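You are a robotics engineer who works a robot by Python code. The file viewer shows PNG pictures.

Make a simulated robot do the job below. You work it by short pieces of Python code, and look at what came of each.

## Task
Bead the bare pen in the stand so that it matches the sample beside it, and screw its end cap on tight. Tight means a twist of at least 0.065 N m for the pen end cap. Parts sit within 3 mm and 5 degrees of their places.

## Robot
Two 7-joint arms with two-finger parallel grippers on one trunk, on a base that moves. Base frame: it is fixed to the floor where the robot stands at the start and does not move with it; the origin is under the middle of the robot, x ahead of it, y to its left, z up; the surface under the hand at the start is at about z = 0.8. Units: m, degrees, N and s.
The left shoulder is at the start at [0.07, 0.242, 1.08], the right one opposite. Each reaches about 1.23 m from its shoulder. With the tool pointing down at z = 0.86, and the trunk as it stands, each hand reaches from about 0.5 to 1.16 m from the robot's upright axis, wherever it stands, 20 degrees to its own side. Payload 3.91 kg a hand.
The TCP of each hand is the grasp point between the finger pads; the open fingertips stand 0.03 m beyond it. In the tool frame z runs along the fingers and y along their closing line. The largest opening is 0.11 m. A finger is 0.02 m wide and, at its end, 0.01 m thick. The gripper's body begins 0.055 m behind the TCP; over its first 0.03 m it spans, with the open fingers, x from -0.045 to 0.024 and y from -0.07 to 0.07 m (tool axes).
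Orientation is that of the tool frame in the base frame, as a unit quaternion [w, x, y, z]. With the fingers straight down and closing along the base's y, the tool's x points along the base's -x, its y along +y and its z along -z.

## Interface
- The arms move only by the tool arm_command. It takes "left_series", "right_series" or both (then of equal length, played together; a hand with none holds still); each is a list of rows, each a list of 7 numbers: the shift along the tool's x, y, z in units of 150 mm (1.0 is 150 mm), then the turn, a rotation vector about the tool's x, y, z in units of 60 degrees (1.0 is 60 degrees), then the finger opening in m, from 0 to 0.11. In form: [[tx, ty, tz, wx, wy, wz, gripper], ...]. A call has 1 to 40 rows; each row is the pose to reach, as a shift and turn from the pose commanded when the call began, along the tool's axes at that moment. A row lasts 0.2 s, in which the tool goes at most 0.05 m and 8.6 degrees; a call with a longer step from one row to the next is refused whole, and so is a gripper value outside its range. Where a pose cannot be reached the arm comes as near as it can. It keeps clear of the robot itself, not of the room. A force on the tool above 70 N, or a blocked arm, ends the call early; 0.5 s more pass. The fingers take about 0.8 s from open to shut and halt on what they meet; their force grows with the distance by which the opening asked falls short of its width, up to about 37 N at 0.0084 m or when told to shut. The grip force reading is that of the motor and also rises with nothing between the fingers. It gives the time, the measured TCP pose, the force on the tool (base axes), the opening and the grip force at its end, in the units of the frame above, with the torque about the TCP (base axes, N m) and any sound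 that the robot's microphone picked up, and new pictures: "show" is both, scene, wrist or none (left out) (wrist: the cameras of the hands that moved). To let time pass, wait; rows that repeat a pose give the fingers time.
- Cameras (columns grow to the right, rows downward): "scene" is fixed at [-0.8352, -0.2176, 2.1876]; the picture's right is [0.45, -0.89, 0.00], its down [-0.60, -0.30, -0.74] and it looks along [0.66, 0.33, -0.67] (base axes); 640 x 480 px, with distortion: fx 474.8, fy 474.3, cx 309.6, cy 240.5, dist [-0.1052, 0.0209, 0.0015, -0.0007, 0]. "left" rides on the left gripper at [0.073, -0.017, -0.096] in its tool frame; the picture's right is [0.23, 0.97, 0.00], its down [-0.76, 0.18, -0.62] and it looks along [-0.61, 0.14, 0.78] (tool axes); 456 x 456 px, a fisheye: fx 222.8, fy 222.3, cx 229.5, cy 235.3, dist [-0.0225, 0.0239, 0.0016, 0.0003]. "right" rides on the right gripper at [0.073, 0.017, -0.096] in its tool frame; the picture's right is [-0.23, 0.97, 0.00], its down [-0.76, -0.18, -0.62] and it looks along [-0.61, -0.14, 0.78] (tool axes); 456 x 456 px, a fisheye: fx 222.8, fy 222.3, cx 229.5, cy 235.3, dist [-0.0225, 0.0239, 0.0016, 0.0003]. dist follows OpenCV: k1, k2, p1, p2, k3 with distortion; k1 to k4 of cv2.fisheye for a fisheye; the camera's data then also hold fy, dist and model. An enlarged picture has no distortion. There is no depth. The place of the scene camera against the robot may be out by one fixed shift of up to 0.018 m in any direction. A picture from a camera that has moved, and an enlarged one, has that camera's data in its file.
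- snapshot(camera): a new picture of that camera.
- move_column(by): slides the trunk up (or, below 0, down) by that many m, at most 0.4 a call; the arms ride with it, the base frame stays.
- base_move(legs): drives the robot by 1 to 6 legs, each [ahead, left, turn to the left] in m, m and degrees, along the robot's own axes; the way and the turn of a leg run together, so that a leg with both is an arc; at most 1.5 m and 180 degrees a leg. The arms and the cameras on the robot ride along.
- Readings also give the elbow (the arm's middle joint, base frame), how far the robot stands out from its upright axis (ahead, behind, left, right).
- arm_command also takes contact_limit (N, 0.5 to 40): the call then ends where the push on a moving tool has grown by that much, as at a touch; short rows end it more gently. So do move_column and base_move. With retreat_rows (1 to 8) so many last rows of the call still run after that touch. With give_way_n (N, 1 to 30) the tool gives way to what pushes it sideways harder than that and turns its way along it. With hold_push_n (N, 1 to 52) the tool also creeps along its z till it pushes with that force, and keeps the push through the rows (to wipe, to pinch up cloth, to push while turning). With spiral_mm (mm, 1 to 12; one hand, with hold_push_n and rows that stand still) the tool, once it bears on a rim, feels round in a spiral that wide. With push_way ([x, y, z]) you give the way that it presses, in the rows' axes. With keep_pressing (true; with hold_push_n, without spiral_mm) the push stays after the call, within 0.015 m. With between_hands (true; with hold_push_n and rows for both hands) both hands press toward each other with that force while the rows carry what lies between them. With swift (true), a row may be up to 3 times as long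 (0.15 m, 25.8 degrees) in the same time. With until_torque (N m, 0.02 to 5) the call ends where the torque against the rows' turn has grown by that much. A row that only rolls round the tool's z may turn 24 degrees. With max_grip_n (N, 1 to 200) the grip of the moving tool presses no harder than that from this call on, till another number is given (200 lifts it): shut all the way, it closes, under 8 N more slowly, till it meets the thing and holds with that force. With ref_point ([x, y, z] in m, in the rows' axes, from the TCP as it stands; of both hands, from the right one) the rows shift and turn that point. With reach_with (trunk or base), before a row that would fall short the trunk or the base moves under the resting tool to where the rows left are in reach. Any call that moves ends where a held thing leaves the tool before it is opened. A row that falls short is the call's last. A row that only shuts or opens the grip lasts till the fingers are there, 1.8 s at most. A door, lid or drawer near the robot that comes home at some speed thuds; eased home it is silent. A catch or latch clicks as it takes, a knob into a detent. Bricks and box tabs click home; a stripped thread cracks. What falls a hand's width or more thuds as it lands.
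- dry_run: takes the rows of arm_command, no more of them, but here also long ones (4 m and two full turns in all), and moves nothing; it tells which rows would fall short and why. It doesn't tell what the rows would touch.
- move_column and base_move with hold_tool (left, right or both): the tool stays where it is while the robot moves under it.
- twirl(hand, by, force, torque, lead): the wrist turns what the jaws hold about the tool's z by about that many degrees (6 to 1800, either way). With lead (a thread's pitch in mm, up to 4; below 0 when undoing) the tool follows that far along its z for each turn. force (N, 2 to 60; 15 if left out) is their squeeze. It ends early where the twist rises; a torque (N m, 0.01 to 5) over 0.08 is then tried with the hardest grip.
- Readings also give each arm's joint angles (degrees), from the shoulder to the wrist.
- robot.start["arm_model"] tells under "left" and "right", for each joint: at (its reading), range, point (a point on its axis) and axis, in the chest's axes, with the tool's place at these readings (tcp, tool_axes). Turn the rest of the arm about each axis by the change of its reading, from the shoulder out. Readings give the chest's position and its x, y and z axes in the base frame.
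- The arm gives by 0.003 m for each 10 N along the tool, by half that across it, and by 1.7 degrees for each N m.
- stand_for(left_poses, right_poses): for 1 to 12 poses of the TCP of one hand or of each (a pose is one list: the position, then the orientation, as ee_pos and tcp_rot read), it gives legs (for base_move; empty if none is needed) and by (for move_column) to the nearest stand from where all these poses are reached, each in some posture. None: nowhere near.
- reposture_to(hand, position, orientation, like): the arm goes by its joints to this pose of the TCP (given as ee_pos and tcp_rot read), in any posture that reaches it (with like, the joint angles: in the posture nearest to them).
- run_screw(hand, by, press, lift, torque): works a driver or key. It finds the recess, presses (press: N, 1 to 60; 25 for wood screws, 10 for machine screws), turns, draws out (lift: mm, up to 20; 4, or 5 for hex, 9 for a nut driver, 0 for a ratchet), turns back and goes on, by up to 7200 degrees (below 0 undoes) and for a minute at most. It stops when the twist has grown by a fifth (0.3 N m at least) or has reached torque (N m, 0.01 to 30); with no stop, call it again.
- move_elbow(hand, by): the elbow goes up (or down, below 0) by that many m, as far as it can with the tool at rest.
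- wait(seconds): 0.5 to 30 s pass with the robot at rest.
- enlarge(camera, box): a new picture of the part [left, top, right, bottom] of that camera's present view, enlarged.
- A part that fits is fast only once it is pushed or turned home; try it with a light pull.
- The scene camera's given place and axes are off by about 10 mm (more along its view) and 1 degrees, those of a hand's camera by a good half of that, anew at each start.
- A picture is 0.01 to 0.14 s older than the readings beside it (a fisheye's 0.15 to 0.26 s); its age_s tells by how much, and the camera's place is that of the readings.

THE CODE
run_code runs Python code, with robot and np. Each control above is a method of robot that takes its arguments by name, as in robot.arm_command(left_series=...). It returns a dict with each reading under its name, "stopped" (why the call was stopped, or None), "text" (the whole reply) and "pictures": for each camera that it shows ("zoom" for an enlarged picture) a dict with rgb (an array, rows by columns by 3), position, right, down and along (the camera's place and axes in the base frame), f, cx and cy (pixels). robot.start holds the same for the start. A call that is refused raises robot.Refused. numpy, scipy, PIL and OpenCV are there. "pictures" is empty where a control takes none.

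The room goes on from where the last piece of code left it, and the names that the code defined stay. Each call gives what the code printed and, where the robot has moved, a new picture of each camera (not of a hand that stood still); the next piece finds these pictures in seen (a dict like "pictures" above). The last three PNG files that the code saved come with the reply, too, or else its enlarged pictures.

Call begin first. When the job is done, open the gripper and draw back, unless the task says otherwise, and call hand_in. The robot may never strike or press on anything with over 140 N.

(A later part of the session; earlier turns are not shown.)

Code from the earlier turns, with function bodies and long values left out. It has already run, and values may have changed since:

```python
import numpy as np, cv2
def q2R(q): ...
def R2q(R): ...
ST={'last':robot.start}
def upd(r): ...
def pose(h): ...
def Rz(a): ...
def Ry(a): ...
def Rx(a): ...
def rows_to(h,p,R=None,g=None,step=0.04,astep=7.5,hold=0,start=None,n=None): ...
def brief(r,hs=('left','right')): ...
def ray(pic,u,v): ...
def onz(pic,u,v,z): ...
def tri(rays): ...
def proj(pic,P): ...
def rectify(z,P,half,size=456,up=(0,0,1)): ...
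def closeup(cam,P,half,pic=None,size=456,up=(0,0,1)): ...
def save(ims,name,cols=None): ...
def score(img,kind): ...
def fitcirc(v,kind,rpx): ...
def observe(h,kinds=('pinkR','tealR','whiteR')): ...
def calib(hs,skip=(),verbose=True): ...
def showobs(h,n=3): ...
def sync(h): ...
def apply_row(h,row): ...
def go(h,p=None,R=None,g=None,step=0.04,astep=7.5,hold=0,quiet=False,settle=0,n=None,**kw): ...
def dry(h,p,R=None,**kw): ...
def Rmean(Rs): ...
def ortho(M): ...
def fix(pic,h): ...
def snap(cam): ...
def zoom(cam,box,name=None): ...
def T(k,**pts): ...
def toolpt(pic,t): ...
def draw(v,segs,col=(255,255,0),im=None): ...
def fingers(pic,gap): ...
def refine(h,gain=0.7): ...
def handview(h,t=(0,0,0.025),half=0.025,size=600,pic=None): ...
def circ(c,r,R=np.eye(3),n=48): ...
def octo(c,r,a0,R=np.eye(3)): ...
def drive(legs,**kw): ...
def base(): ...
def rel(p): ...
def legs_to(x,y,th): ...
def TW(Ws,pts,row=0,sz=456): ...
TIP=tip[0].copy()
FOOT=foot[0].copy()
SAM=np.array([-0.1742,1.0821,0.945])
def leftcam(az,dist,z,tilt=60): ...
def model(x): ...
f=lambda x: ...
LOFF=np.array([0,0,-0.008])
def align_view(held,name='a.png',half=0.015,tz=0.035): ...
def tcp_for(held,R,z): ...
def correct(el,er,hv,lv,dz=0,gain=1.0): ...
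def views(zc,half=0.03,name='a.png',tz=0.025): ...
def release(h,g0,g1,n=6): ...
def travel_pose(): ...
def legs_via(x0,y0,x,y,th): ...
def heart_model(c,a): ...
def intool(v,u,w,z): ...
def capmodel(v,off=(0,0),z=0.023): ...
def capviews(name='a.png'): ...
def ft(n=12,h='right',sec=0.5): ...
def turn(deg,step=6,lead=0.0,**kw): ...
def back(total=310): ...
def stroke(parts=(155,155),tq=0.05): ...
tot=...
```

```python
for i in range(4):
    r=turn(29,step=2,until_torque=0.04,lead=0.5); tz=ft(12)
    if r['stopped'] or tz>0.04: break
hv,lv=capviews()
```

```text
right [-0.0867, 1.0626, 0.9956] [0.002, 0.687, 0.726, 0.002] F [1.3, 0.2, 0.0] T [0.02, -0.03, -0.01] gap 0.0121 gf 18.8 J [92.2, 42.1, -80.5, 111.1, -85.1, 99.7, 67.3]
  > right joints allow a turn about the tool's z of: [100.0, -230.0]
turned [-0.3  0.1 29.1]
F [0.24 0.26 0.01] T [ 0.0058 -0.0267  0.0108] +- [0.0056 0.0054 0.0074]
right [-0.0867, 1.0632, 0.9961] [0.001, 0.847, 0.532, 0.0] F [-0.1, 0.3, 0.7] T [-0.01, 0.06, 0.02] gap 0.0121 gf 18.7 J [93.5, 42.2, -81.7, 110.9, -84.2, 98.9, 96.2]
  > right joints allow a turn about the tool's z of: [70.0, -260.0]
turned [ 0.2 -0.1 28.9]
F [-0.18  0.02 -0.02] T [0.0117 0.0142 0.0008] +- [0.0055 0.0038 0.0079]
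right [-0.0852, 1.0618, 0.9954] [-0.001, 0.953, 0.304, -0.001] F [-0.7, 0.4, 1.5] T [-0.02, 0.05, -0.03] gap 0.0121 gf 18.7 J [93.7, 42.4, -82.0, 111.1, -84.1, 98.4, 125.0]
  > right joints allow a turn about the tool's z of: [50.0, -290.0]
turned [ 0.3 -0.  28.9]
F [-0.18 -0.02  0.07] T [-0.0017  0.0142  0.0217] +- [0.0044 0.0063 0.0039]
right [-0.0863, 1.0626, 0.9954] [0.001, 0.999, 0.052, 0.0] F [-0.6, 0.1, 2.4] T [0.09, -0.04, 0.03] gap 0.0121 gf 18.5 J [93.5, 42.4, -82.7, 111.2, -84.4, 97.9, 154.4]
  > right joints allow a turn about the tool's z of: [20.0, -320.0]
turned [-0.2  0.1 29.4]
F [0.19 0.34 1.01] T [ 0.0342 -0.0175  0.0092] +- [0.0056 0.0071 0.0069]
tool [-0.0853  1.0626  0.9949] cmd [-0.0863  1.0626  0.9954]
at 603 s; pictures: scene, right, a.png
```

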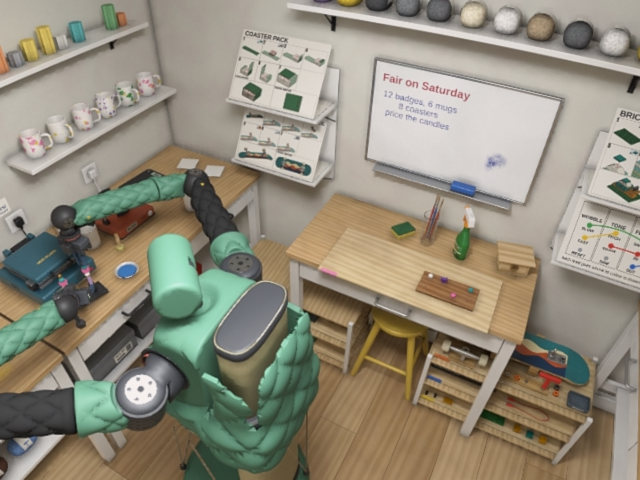

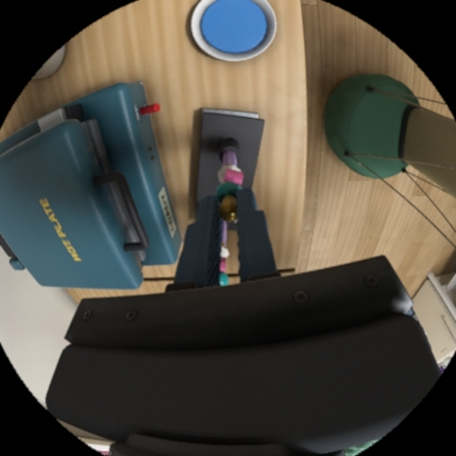

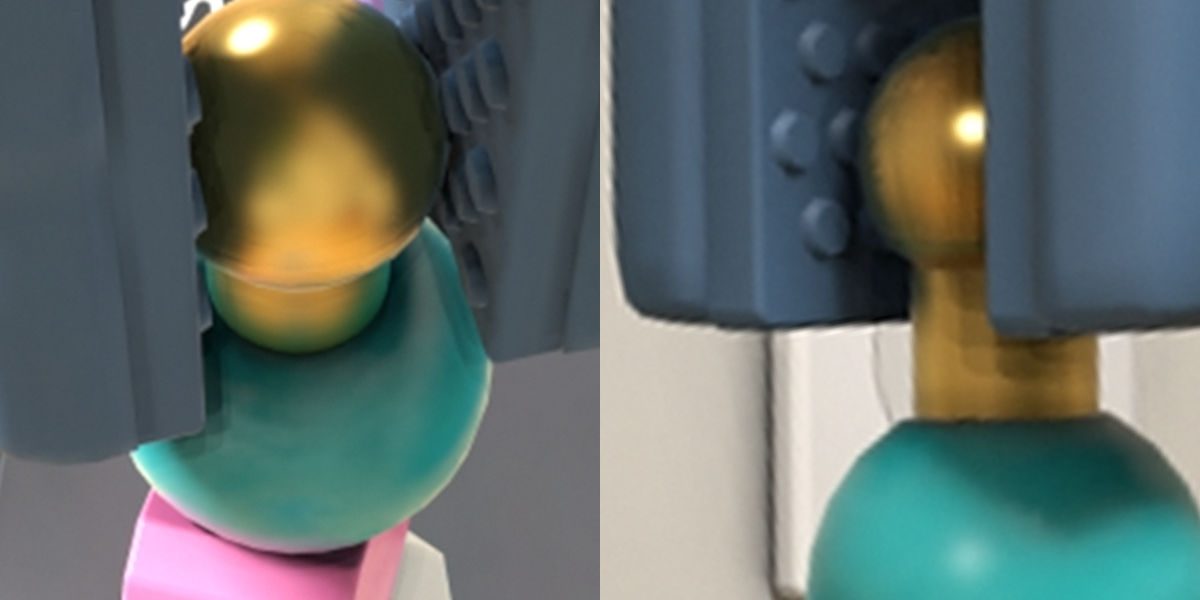

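```python
release('right',0.013,0.024,n=4)
r=upd(robot.arm_command(right_series=[[0,0,-0.0015/0.15,0,0,0,0.024]]*2))
turn(-140,step=12); turn(-140,step=12); upd(robot.wait(seconds=0.6))
def stackviews(name='a.png'):
    pr=snap('right'); pl=snap('left')
    a=closeup('right',FOOT+[0,0,0.025],0.025,pr,size=600); b=closeup('left',FOOT+[0,0,0.025]+LOFF,0.035,pl,size=600)
    save([a,b],name); return a,b
a,b=stackviews()
```

```text
right [-0.0861, 1.0626, 0.995] [0.0, 0.999, 0.053, 0.002] F [0.4, -0.4, -0.1] T [-0.03, 0.02, -0.01] gap 0.0236 gf 0.0 J [93.5, 42.4, -82.7, 111.3, -84.6, 98.0, 154.4]
  > right joints allow a turn about the tool's z of: [20.0, -320.0]
right [-0.086, 1.0621, 0.9969] [0.0, 0.291, 0.957, 0.001] F [-0.5, -0.8, -0.6] T [0.02, 0.0, 0.0] gap 0.0236 gf 0.0 J [90.2, 42.2, -78.8, 111.4, -86.2, 100.2, 14.4]
  > right joints allow a turn about the tool's z of: [160.0, -180.0]
turned [   0.3    0.1 -140.1]
right [-0.0855, 1.0632, 0.9966] [-0.001, 0.8, -0.6, -0.001] F [0.1, 0.0, 0.3] T [0.02, 0.0, 0.04] gap 0.0236 gf 0.1 J [88.2, 41.8, -76.2, 111.3, -87.2, 102.0, -125.6]
  > right joints allow a turn about the tool's z of: [300.0, -40.0]
turned [  -0.1    0.  -140.1]
at 612 s; pictures: scene, right, a.png
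```

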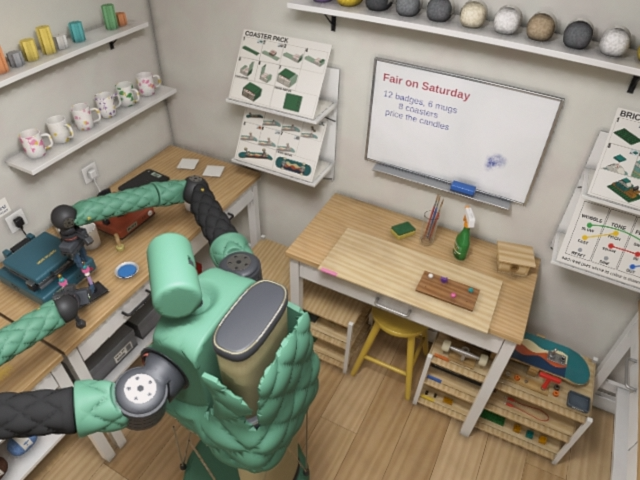

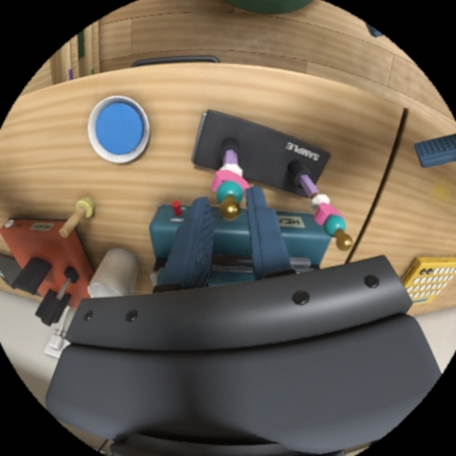

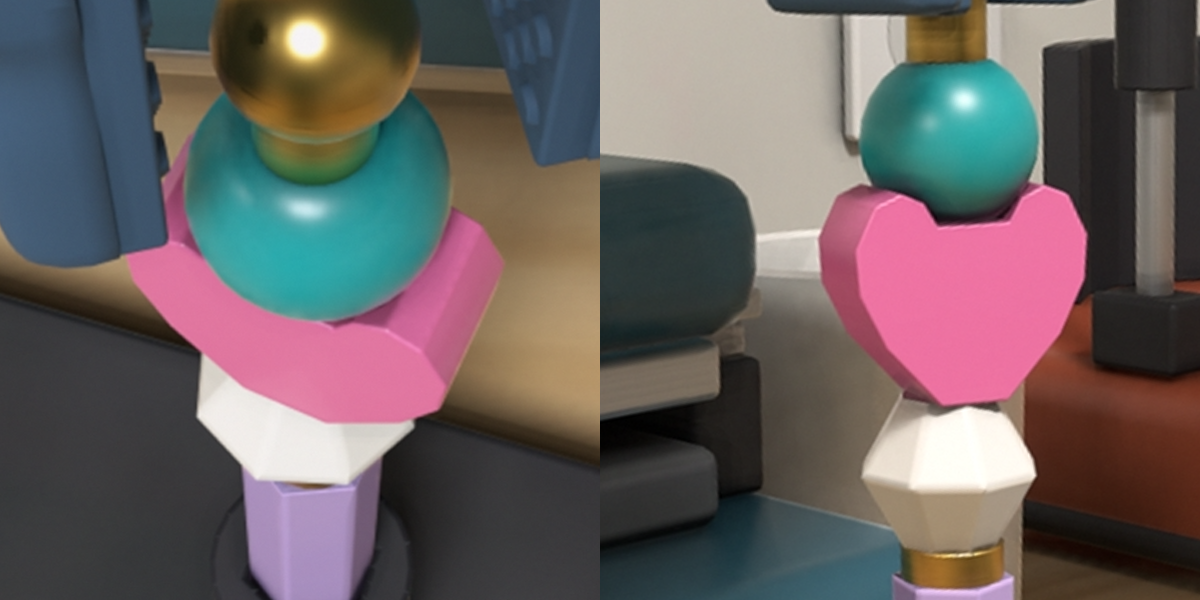

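```python
pr=snap('right'); pl=snap('left')
a=closeup('right',[TIP[0],TIP[1],0.872],0.016,pr,size=500); b=closeup('right',[SAM[0],SAM[1],0.872],0.016,pr,size=500)
c=closeup('left',np.array([TIP[0],TIP[1],0.885])+LOFF,0.032,pl,size=500); d=closeup('left',np.array([SAM[0],SAM[1],0.885])+LOFF,0.032,pl,size=500)
for v,P in ((a,TIP),(b,SAM),(c,TIP),(d,SAM)):
    q=v['position']-P; print(np.degrees(np.arctan2(q[1],q[0]))%360)
save([a,b,c,d],'a.png',2)
```

```text
273.0185536107018
314.1441555017842
225.48645715658012
243.8620806616281
at 612 s; pictures: a.png
```

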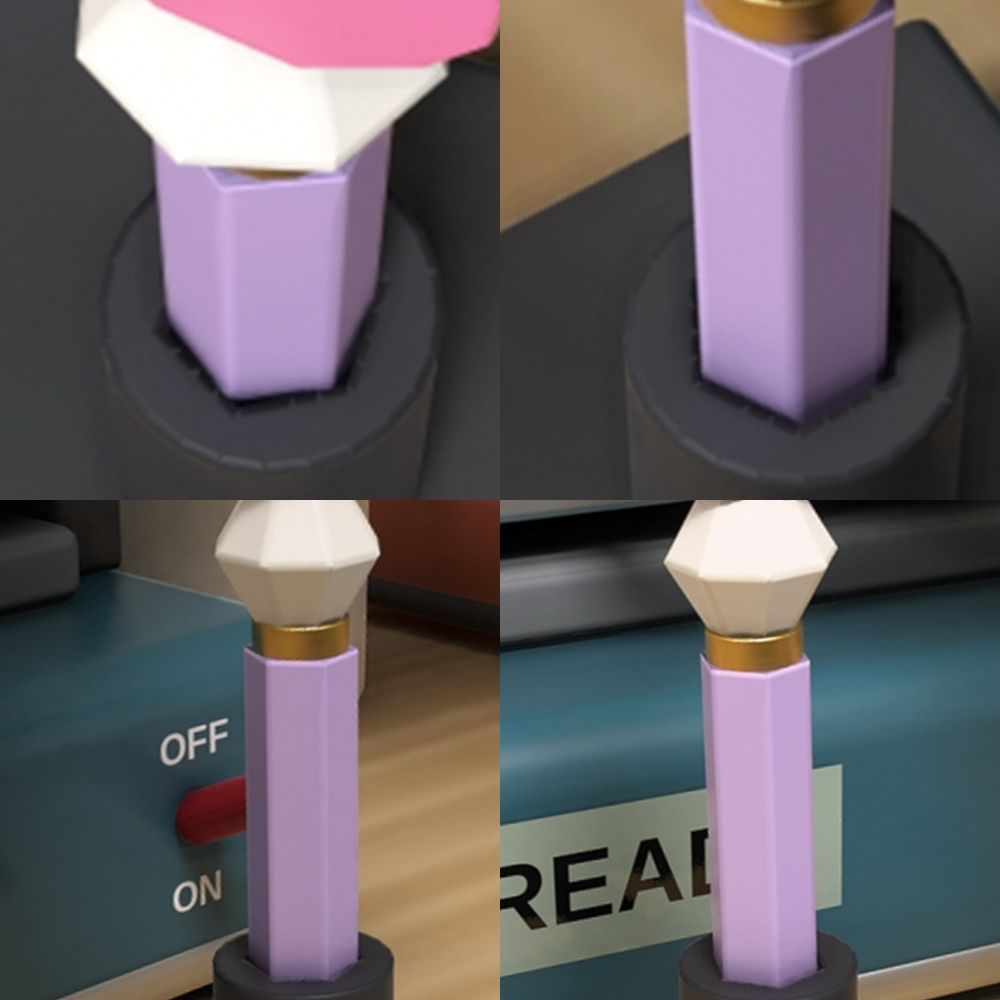

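```python
def lstack(size=400):
    pl=snap('left'); return closeup('left',FOOT+[0,0,0.026]+LOFF,0.036,pl,size=size)
hv,lv=capviews('b.png')
go('right',g=0.016,hold=1,quiet=True)
go('right',g=0.0,hold=3,max_grip_n=20,settle=0.5)
ims=[lstack()]
for i in range(3):
    r=turn(30,step=2,until_torque=0.04,lead=0.5); tz=ft(12); ims.append(lstack())
    if r['stopped'] or tz>0.04: break
save(ims,'a.png')
```

```text
tool [-0.0845  1.0618  0.9964] cmd [-0.0855  1.0632  0.9966]
right [-0.0856, 1.0631, 0.9966] [0.0, 0.799, -0.601, 0.0] F [-0.5, -0.7, 0.7] T [-0.01, 0.02, 0.02] gap 0.013 gf 19.3 J [88.2, 41.8, -76.2, 111.3, -87.2, 102.0, -125.3]
  > right joints allow a turn about the tool's z of: [300.0, -40.0]
right [-0.086, 1.0627, 0.9969] [-0.002, -0.618, 0.786, -0.001] F [1.2, 1.2, 0.1] T [0.06, -0.02, 0.04] gap 0.013 gf 19.4 J [89.3, 41.8, -77.2, 111.1, -86.3, 101.5, -95.7]
  > right joints allow a turn about the tool's z of: [270.0, -70.0]
turned [-0.1  0.2 29.7]
F [-0.08  0.03  0.1 ] T [ 0.     -0.0133 -0.    ] +- [0.0054 0.0097 0.0068]
right [-0.0861, 1.0611, 0.9975] [-0.001, -0.394, 0.919, 0.0] F [0.8, 0.2, 1.2] T [0.0, 0.01, 0.04] gap 0.013 gf 19.3 J [89.3, 41.9, -77.2, 111.2, -86.4, 101.4, -65.7]
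  > right joints allow a turn about the tool's z of: [240.0, -100.0]
turned [-0.1 -0.2 29.9]
F [0.06 0.09 0.35] T [-0.     -0.0083  0.01  ] +- [0.006  0.0056 0.0053]
right [-0.0866, 1.0633, 0.9978] [-0.001, -0.142, 0.99, -0.001] F [-0.6, -0.2, 0.3] T [0.0, 0.04, -0.02] gap 0.013 gf 19.4 J [89.4, 41.9, -77.7, 111.2, -86.4, 101.0, -35.7]
  > right joints allow a turn about the tool's z of: [210.0, -130.0]
turned [-0.   0.  30.1]
F [-0.21 -0.06 -0.12] T [0.0017 0.0008 0.0117] +- [0.0044 0.0063 0.0048]
at 644 s; pictures: scene, right, b.png, a.png
```

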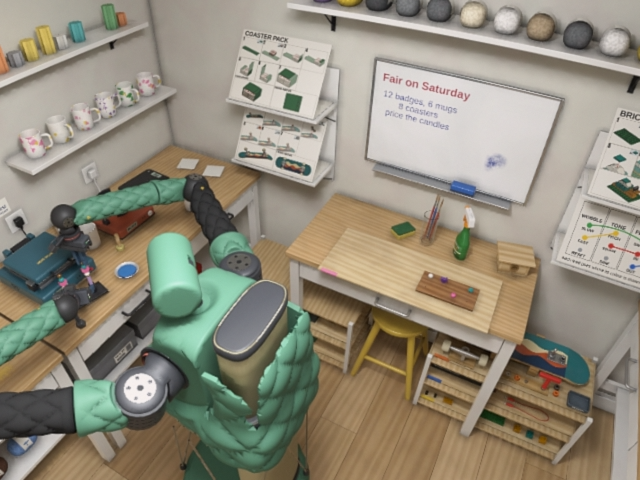

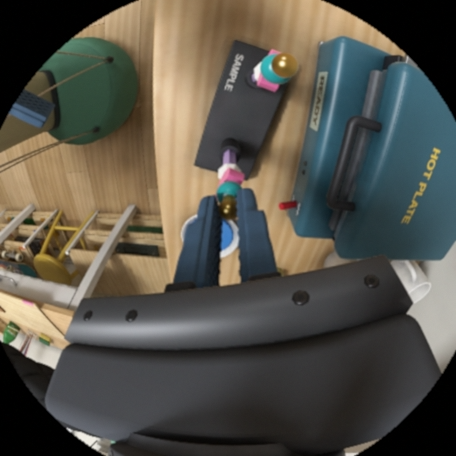

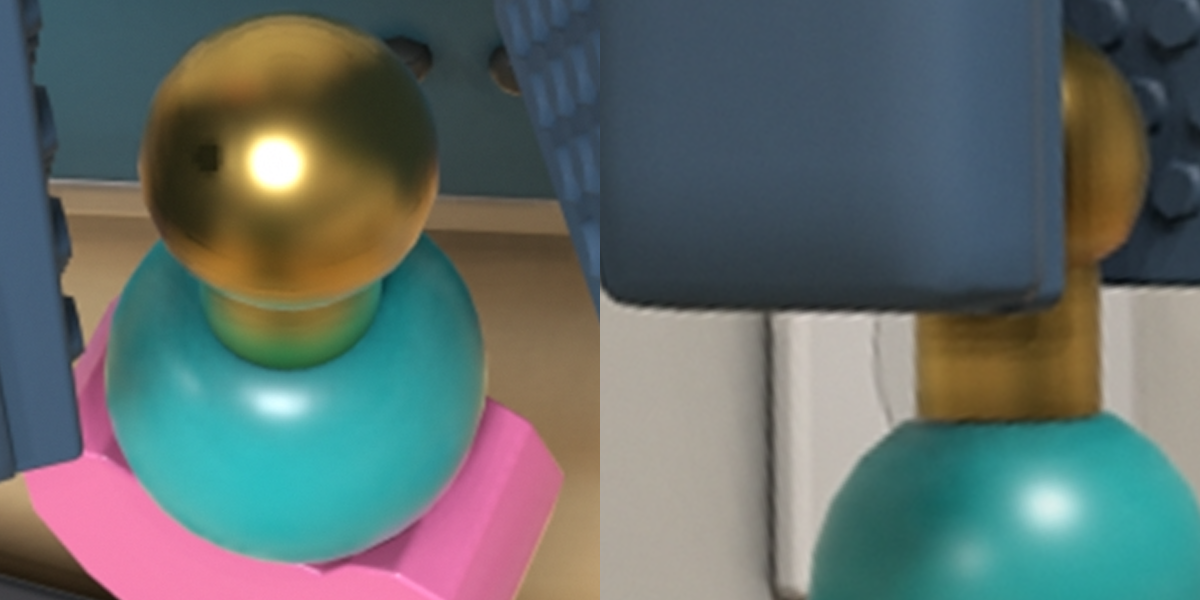

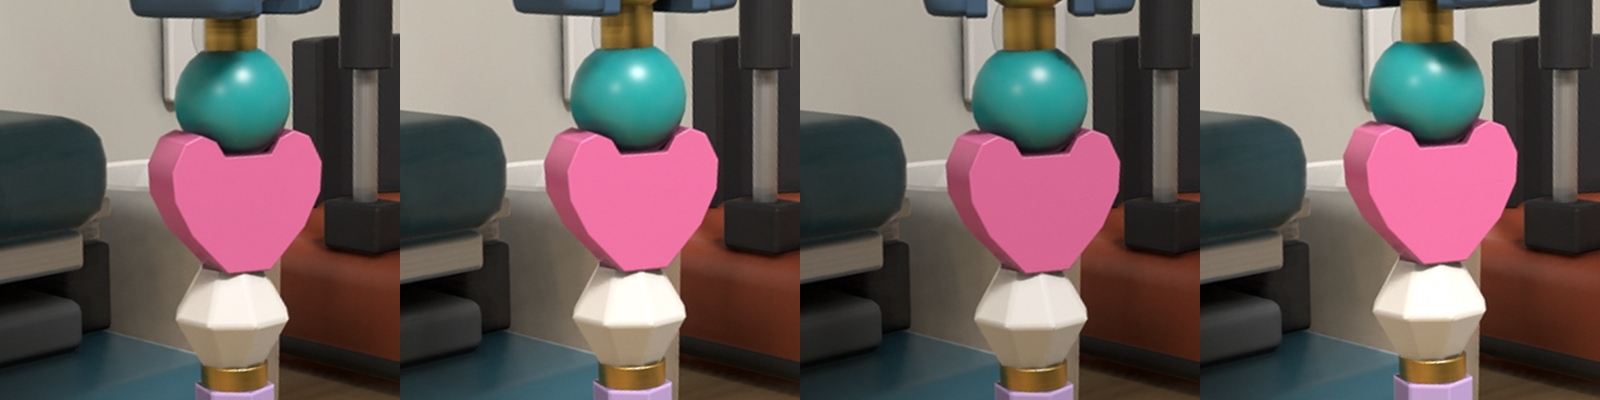

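```python
def lstack(size=600):
    pl=snap('left'); return closeup('left',FOOT+[0,0,0.032]+LOFF,0.04,pl,size=size)
ims=[lstack()]
for i in range(3):
    r=turn(30,step=2,until_torque=0.04,hold_push_n=2); tz=ft(12)
    if r['stopped'] or tz>0.04: break
ims.append(lstack())
pl=snap('left'); ims.append(closeup('left',np.r_[SAM[:2],FOOT[2]+0.032]+LOFF,0.04,pl,size=600))
save(ims,'a.png')
```

```text
right [-0.0857, 1.0627, 0.9972] [0.002, 0.122, 0.992, 0.0] F [-0.7, -0.3, 1.0] T [0.04, 0.02, 0.01] gap 0.013 gf 19.3 J [89.4, 41.9, -77.9, 111.3, -86.7, 101.1, -5.4]
  > right joints allow a turn about the tool's z of: [180.0, -160.0]
turned [-0.1 -0.2 30.3]
F [-0.13  0.06  1.3 ] T [-0.005   0.0142  0.0175] +- [0.0049 0.0079 0.0066]
right [-0.0861, 1.0627, 0.9971] [0.0, 0.374, 0.927, 0.002] F [0.4, -0.3, 2.2] T [0.07, -0.02, 0.03] gap 0.013 gf 19.7 J [89.4, 41.9, -77.9, 111.4, -86.8, 101.0, 24.7]
  > right joints allow a turn about the tool's z of: [150.0, -190.0]
turned [-0.1  0.4 30. ]
F [-0.1  -0.13  1.7 ] T [0.0108 0.0075 0.0017] +- [0.0058 0.0078 0.0044]
right [-0.0857, 1.0626, 0.9971] [0.0, 0.6, 0.8, 0.001] F [-0.2, 0.3, 1.9] T [-0.02, 0.04, 0.02] gap 0.013 gf 20.0 J [89.4, 42.0, -77.9, 111.3, -86.7, 100.9, 54.5]
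  > right joints allow a turn about the tool's z of: [120.0, -220.0]
turned [-0.  -0.  29.8]
F [-0.45 -0.72  1.51] T [-0.0008  0.0367  0.0142] +- [0.0067 0.0063 0.0046]
at 672 s; pictures: scene, right, a.png
```

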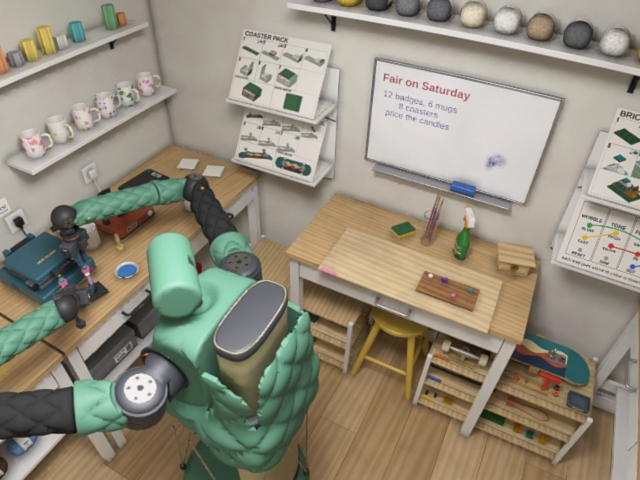

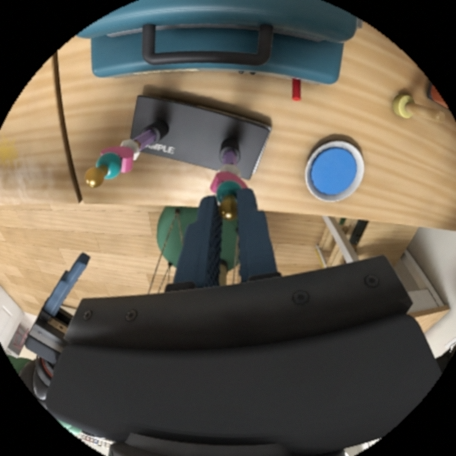

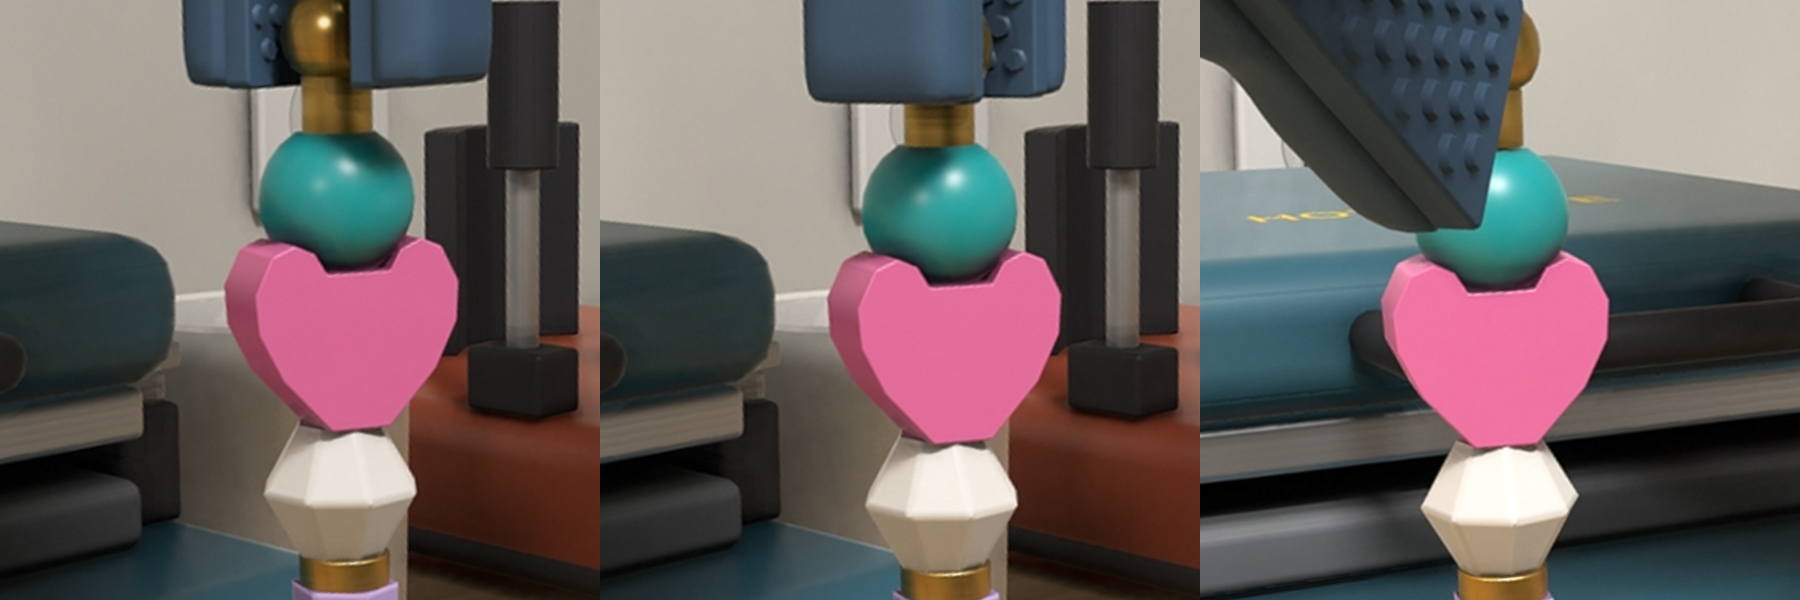

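```python
hv0,lv0=capviews('b.png')
for i in range(3):
    r=turn(32,step=2,until_torque=0.04,hold_push_n=2); tz=ft(12)
    if r['stopped'] or tz>0.04: break
hv,lv=capviews()
```

```text
tool [-0.0852  1.0625  0.996 ] cmd [-0.0857  1.0626  0.9971]
right [-0.0856, 1.0627, 0.997] [-0.003, 0.798, 0.602, 0.001] F [0.8, -0.6, 2.7] T [-0.02, -0.09, -0.04] gap 0.013 gf 19.7 J [89.4, 42.0, -78.0, 111.4, -86.8, 100.7, 86.5]
  > right joints allow a turn about the tool's z of: [80.0, -250.0]
turned [ 0.3  0.2 32.2]
F [ 0.41 -0.2   1.59] T [ 0.0083 -0.0367  0.0233] +- [0.0051 0.0027 0.004 ]
right [-0.0858, 1.0626, 0.997] [-0.001, 0.933, 0.359, 0.001] F [-0.1, -0.9, 3.2] T [0.05, 0.0, -0.02] gap 0.013 gf 19.3 J [89.5, 42.0, -78.1, 111.3, -86.7, 100.8, 118.5]
  > right joints allow a turn about the tool's z of: [50.0, -290.0]
turned [-0.2 -0.  32. ]
F [-0.37 -0.01  3.62] T [0.0108 0.02   0.0083] +- [0.0053 0.0044 0.0063]
right [-0.086, 1.0626, 0.9969] [0.0, 0.996, 0.088, 0.0] F [0.4, 0.0, 1.8] T [0.0, 0.0, 0.01] gap 0.013 gf 19.4 J [89.6, 42.0, -78.1, 111.3, -86.6, 100.7, 150.6]
  > right joints allow a turn about the tool's z of: [20.0, -320.0]
turned [ 0.  -0.1 32. ]
F [0.5  0.06 1.74] T [ 0.0283 -0.0175  0.01  ] +- [0.0072 0.0073 0.0059]
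tool [-0.0853  1.0624  0.9967] cmd [-0.086   1.0626  0.9969]
at 701 s; pictures: scene, right, b.png, a.png
```

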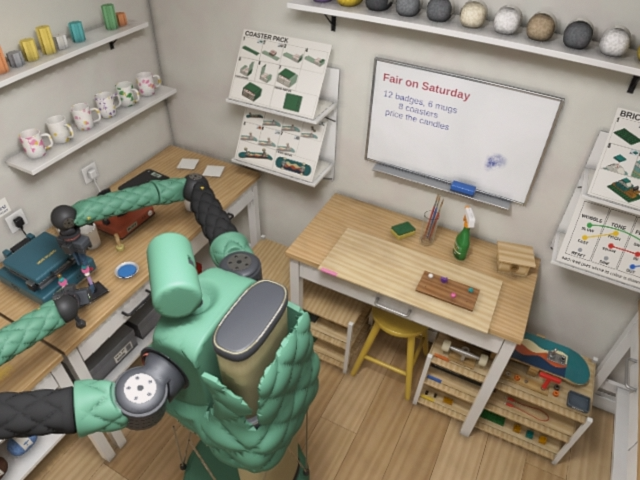

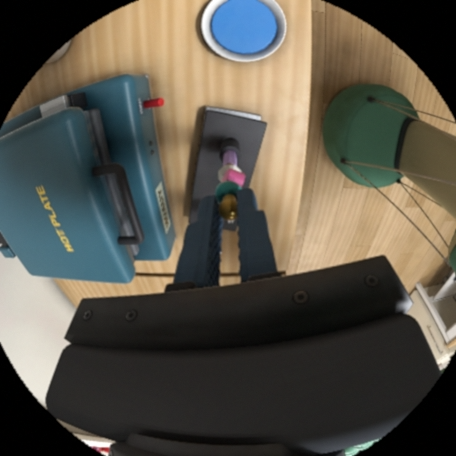

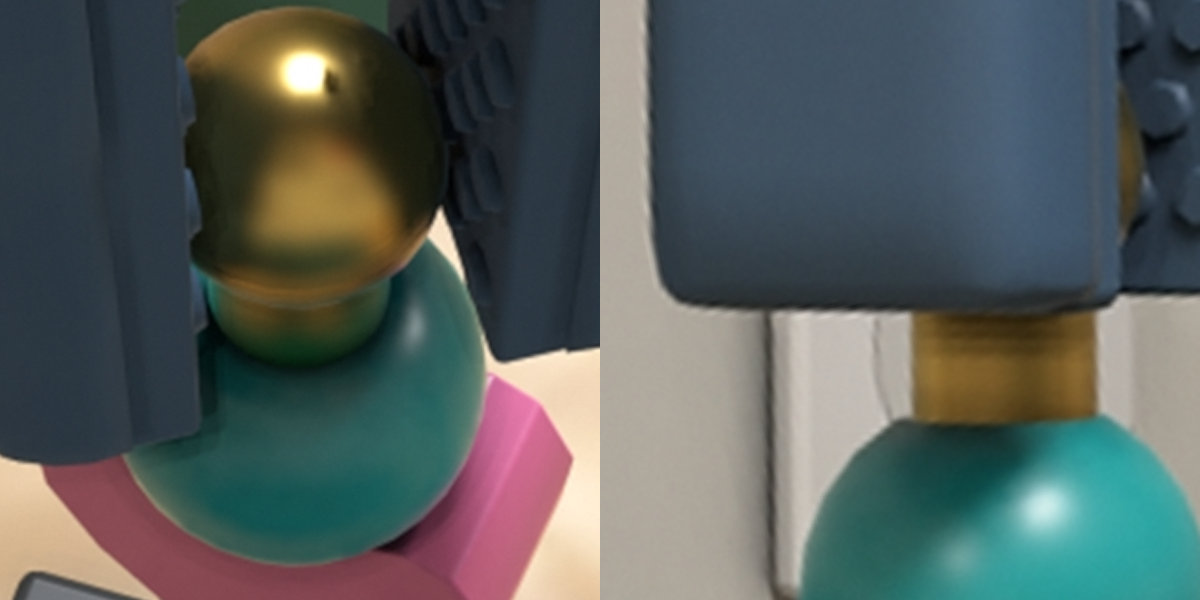

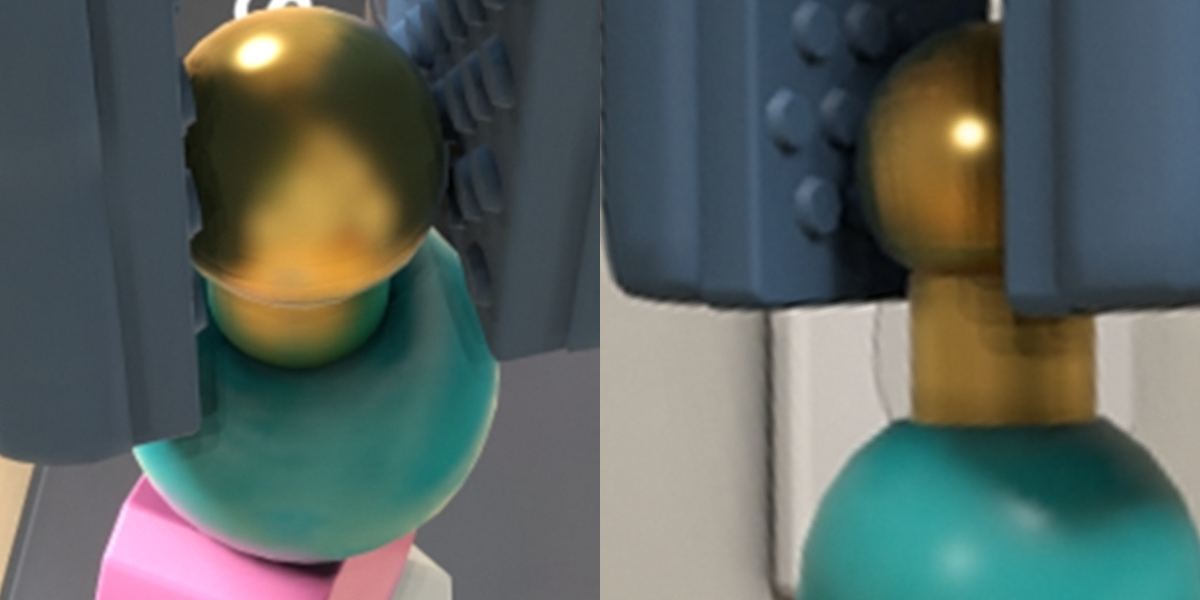

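```python
release('right',0.013,0.024,n=4)
turn(-140,step=12); turn(-140,step=12); upd(robot.wait(seconds=0.6))
pl=snap('left'); pr=snap('right')
a=closeup('left',FOOT+[0,0,0.012]+LOFF,0.02,pl,size=600); b=closeup('left',FOOT+[0,0,0.045]+LOFF,0.02,pl,size=600); c=closeup('right',FOOT+[0,0,0.035],0.025,pr,size=600)
save([a,b,c],'a.png')
```

```text
right [-0.0859, 1.0631, 0.9963] [-0.003, 0.996, 0.088, -0.002] F [0.6, -0.7, 0.2] T [0.02, -0.01, -0.05] gap 0.0235 gf 0.0 J [89.4, 42.1, -78.1, 111.5, -86.8, 100.4, 150.6]
  > right joints allow a turn about the tool's z of: [20.0, -320.0]
right [-0.0857, 1.0626, 0.9952] [0.001, 0.258, 0.966, 0.0] F [0.4, 0.6, 0.2] T [-0.01, 0.0, 0.01] gap 0.0235 gf 0.2 J [87.4, 41.6, -75.7, 111.3, -87.7, 102.3, 10.5]
  > right joints allow a turn about the tool's z of: [160.0, -180.0]
turned [  -0.6   -0.4 -140. ]
right [-0.0855, 1.0626, 0.9954] [0.001, 0.82, -0.572, 0.0] F [-0.1, 0.2, 0.0] T [0.02, -0.01, -0.01] gap 0.0235 gf 0.1 J [88.9, 41.9, -77.5, 111.4, -87.1, 101.0, -129.6]
  > right joints allow a turn about the tool's z of: [300.0, -40.0]
turned [  -0.1    0.2 -140.1]
at 709 s; pictures: scene, right, a.png
```

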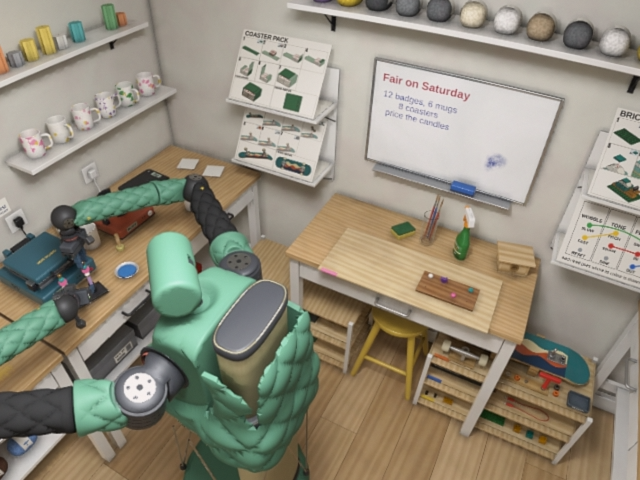

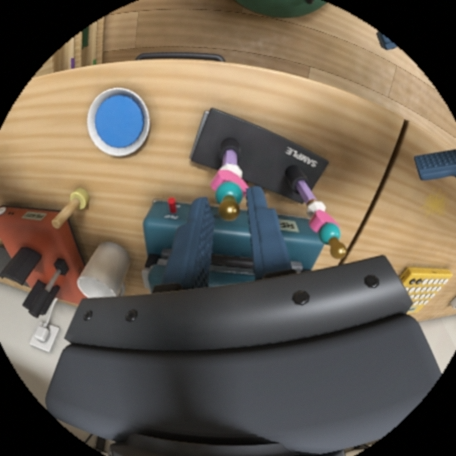

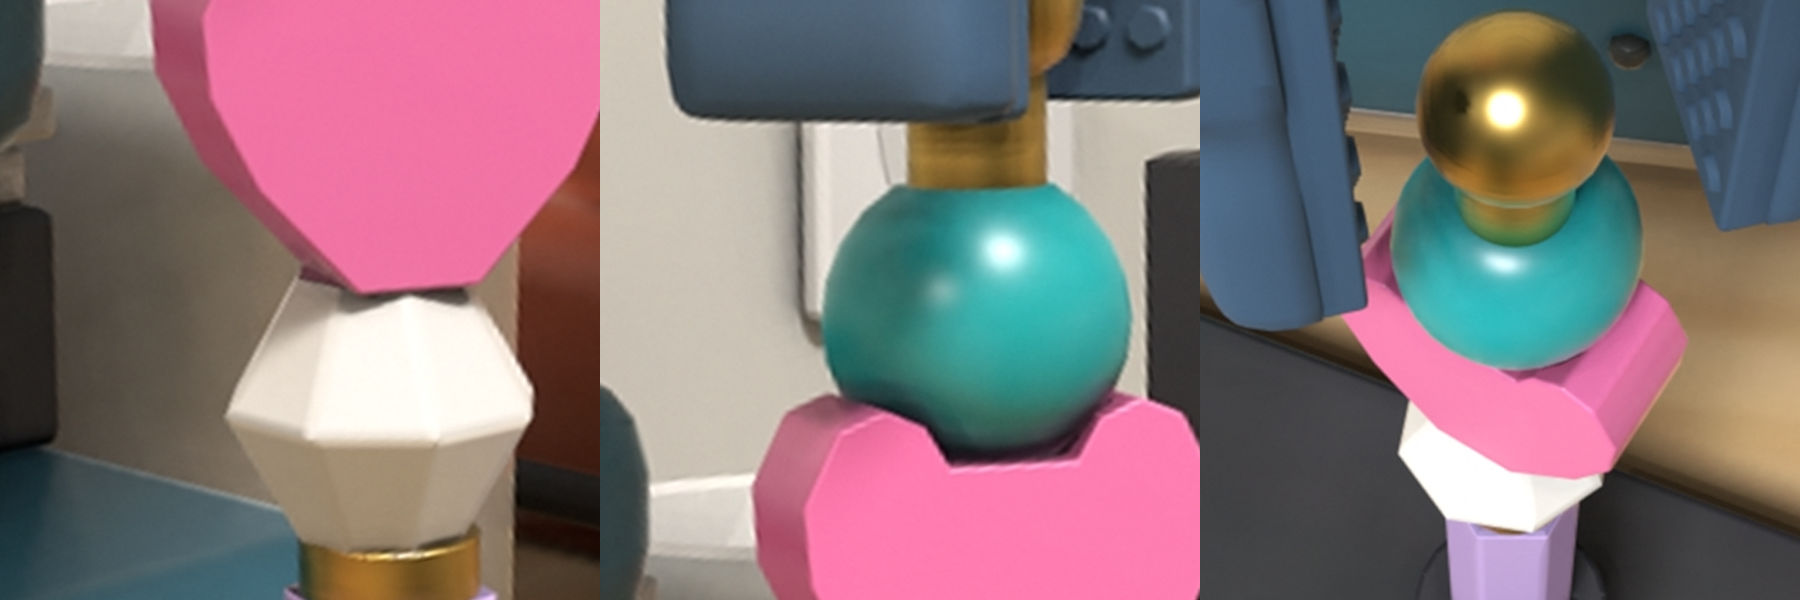

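```python
go('right',g=0.016,hold=1,quiet=True)
go('right',g=0.0,hold=3,max_grip_n=20,settle=0.5)
ims=[]
for i in range(5):
    r=turn(30,step=2,until_torque=0.04,hold_push_n=2); tz=ft(12)
    if r['stopped'] or tz>0.035: break
hv,lv=capviews()
save([lstack()],'b.png')
```

```text
right [-0.0857, 1.0625, 0.9952] [0.0, 0.82, -0.573, -0.001] F [-0.7, -0.6, 0.6] T [0.01, 0.03, 0.0] gap 0.0125 gf 20.1 J [88.8, 42.0, -77.5, 111.4, -87.1, 100.9, -129.4]
  > right joints allow a turn about the tool's z of: [300.0, -40.0]
right [-0.0857, 1.0623, 0.995] [0.001, -0.644, 0.765, 0.001] F [-1.2, 0.3, 1.0] T [0.0, 0.03, 0.02] gap 0.0125 gf 20.4 J [88.7, 42.0, -77.4, 111.4, -87.1, 100.9, -99.6]
  > right joints allow a turn about the tool's z of: [270.0, -70.0]
turned [ 0.1 -0.1 29.9]
F [-0.16 -0.16  1.44] T [-0.0075  0.0267  0.0075] +- [0.006  0.0072 0.0044]
right [-0.0857, 1.0622, 0.995] [-0.002, -0.425, 0.905, -0.002] F [0.6, 0.7, 1.6] T [0.04, -0.03, 0.01] gap 0.0125 gf 19.7 J [88.7, 41.9, -77.4, 111.3, -86.9, 101.1, -69.7]
  > right joints allow a turn about the tool's z of: [240.0, -100.0]
turned [ 0.1  0.5 29.9]
F [0.36 0.07 1.52] T [ 0.0058 -0.005   0.0025] +- [0.0062 0.0069 0.0043]
right [-0.0861, 1.0619, 0.9956] [0.001, -0.174, 0.985, 0.0] F [-0.1, -0.1, 2.5] T [-0.04, -0.08, -0.01] gap 0.0125 gf 19.3 J [88.7, 41.8, -77.4, 111.3, -87.1, 101.2, -39.4]
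  > right joints allow a turn about the tool's z of: [210.0, -130.0]
turned [-0.1 -0.4 30.3]
F [ 0.05 -0.55  1.02] T [-0.0117  0.0025  0.0108] +- [0.0094 0.0049 0.0046]
right [-0.0859, 1.0619, 0.9964] [0.0, 0.086, 0.996, -0.001] F [-0.8, 0.2, 2.4] T [-0.01, -0.01, 0.03] gap 0.0125 gf 19.3 J [88.7, 41.9, -77.4, 111.3, -87.0, 101.1, -9.6]
  > right joints allow a turn about the tool's z of: [180.0, -160.0]
turned [ 0.1  0.1 29.9]
F [-0.03 -0.62  1.79] T [-0.0083  0.0092  0.0217] +- [0.0051 0.0045 0.0056]
right [-0.0858, 1.0619, 0.9963] [-0.001, 0.342, 0.94, 0.0] F [-0.2, -0.8, 1.5] T [-0.09, 0.01, 0.05] gap 0.0125 gf 19.9 J [88.6, 42.0, -77.3, 111.4, -87.1, 100.9, 20.6]
  > right joints allow a turn about the tool's z of: [150.0, -190.0]
turned [-0.1  0.2 30.1]
F [-0.14 -0.18  1.63] T [-0.0133  0.0192  0.0192] +- [0.005  0.0058 0.0049]
tool [-0.0854  1.0623  0.9955] cmd [-0.0858  1.0619  0.9963]
at 759 s; pictures: scene, right, a.png, b.png
```

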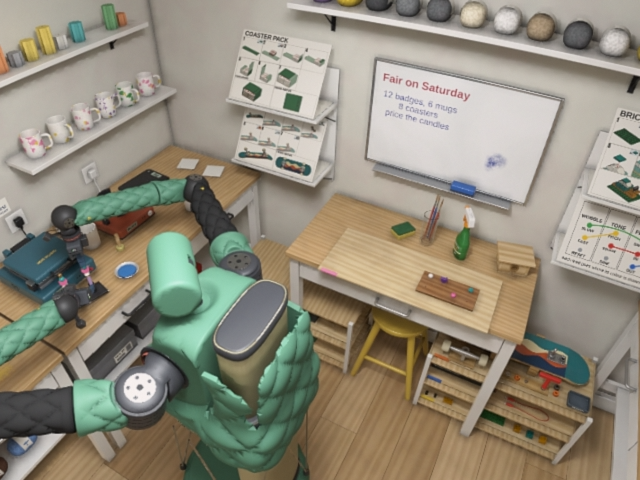

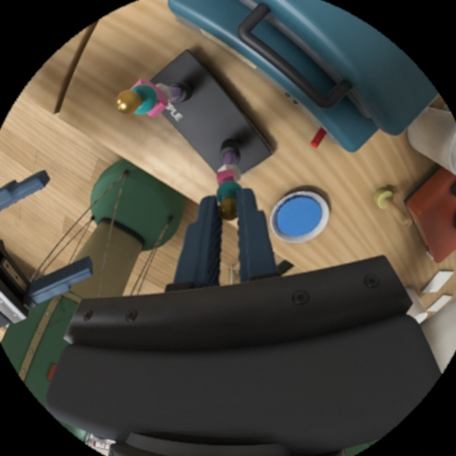

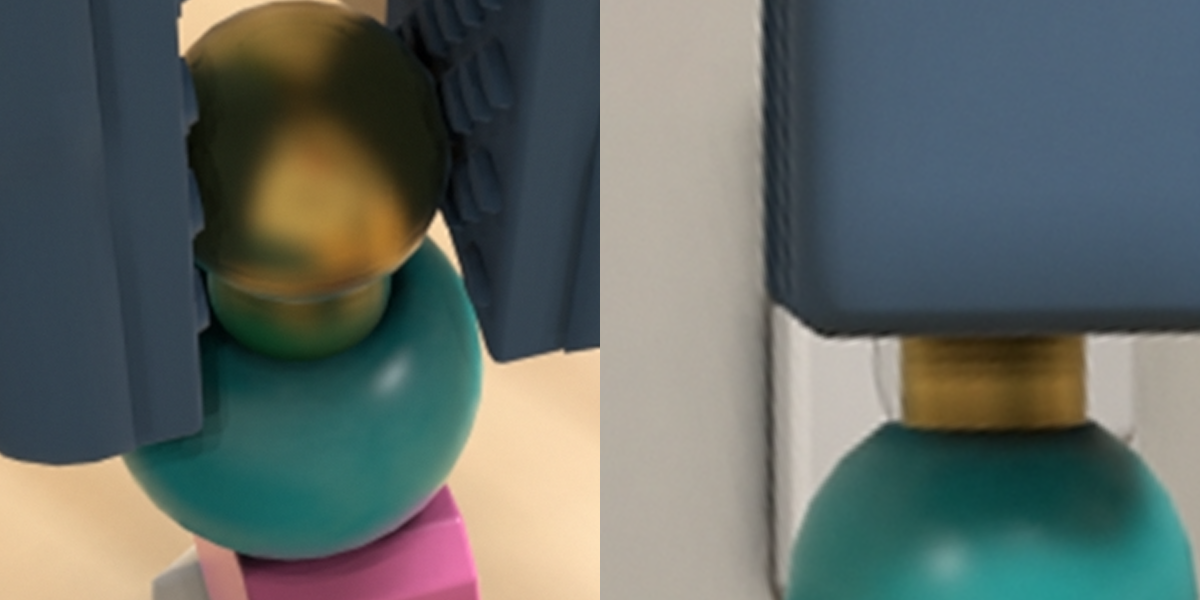

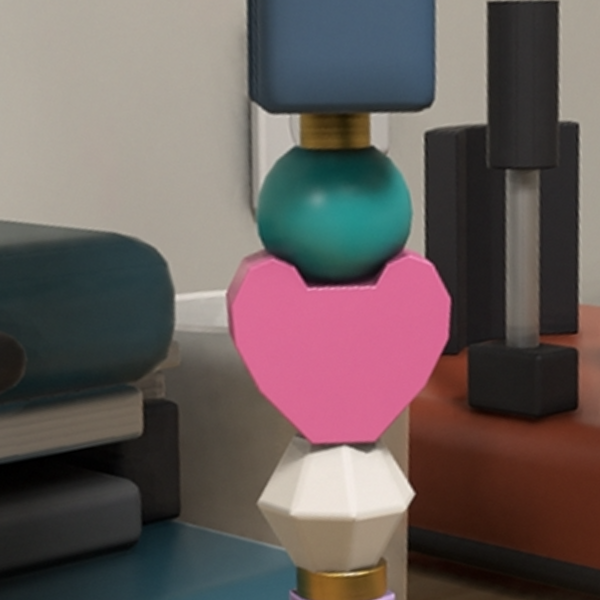

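```python
ims=[]
for i in range(5):
    r=turn(27,step=2,until_torque=0.04,hold_push_n=2); tz=ft(12); ims.append(lstack(360))
    if r['stopped'] or tz>0.04: break
hv,lv=capviews()
save(ims,'b.png')
```

```text
right [-0.0863, 1.0617, 0.9961] [0.0, 0.551, 0.834, 0.002] F [0.8, -0.4, 4.6] T [-0.05, 0.0, 0.04] gap 0.0126 gf 21.1 J [88.7, 41.8, -77.4, 111.4, -87.3, 101.2, 47.6]
  > right joints allow a turn about the tool's z of: [120.0, -210.0]
turned [-0.2 -0.2 26.9]
F [ 0.37 -0.31  3.83] T [-0.0167 -0.0083  0.0258] +- [0.006  0.0054 0.0032]
right [-0.0851, 1.0628, 0.9948] [0.002, 0.73, 0.684, 0.0] F [0.3, 0.2, 2.4] T [-0.01, 0.0, 0.04] gap 0.0126 gf 20.6 J [88.7, 41.8, -77.4, 111.3, -87.1, 101.2, 74.4]
  > right joints allow a turn about the tool's z of: [100.0, -240.0]
turned [ 0.  -0.4 26.7]
F [0.12 0.1  1.59] T [ 0.0008 -0.0408  0.0267] +- [0.0068 0.007  0.0048]
right [-0.0864, 1.0632, 0.9951] [0.0, 0.868, 0.496, -0.001] F [-0.5, -0.1, 1.3] T [0.01, 0.05, 0.02] gap 0.0126 gf 21.0 J [88.6, 42.0, -77.3, 111.3, -87.1, 101.0, 101.1]
  > right joints allow a turn about the tool's z of: [70.0, -270.0]
turned [ 0.2 -0.  26.8]
F [-0.64 -0.37  1.53] T [0.0075 0.0325 0.0358] +- [0.0057 0.0036 0.0066]
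right [-0.0865, 1.0633, 0.995] [0.0, 0.961, 0.278, -0.001] F [0.1, -0.4, 1.8] T [-0.01, -0.03, 0.08] gap 0.0126 gf 20.0 J [88.6, 41.9, -77.4, 111.4, -87.2, 101.1, 128.4]
  > right joints allow a turn about the tool's z of: [40.0, -300.0]
turned [ 0.   0.  27.2]
F [-0.56 -0.33  1.31] T [-0.0042  0.0258  0.0267] +- [0.0049 0.0055 0.0052]
right [-0.0863, 1.0635, 0.995] [0.001, 0.97, 0.243, 0.0] F [-0.4, 0.2, 2.7] T [-0.02, 0.05, 0.02] gap 0.0126 gf 20.7 J [88.6, 41.9, -77.4, 111.3, -87.1, 101.1, 132.4]
STOPPED stopped in row 3 (right hand): the torque grew by the amount asked; the commanded pose is now the measured one
  > right joints allow a turn about the tool's z of: [40.0, -300.0]
  > stopped in row 3 (right hand): the torque grew by the amount asked; the commanded pose is now the measured one
turned [-0.1  0.1  4.1]
F [-0.54 -0.37  1.13] T [0.0017 0.025  0.0192] +- [0.0074 0.0053 0.0057]
tool [-0.0849  1.0634  0.9949] cmd [-0.0863  1.0635  0.995 ]
at 810 s; pictures: scene, right, a.png, b.png
```

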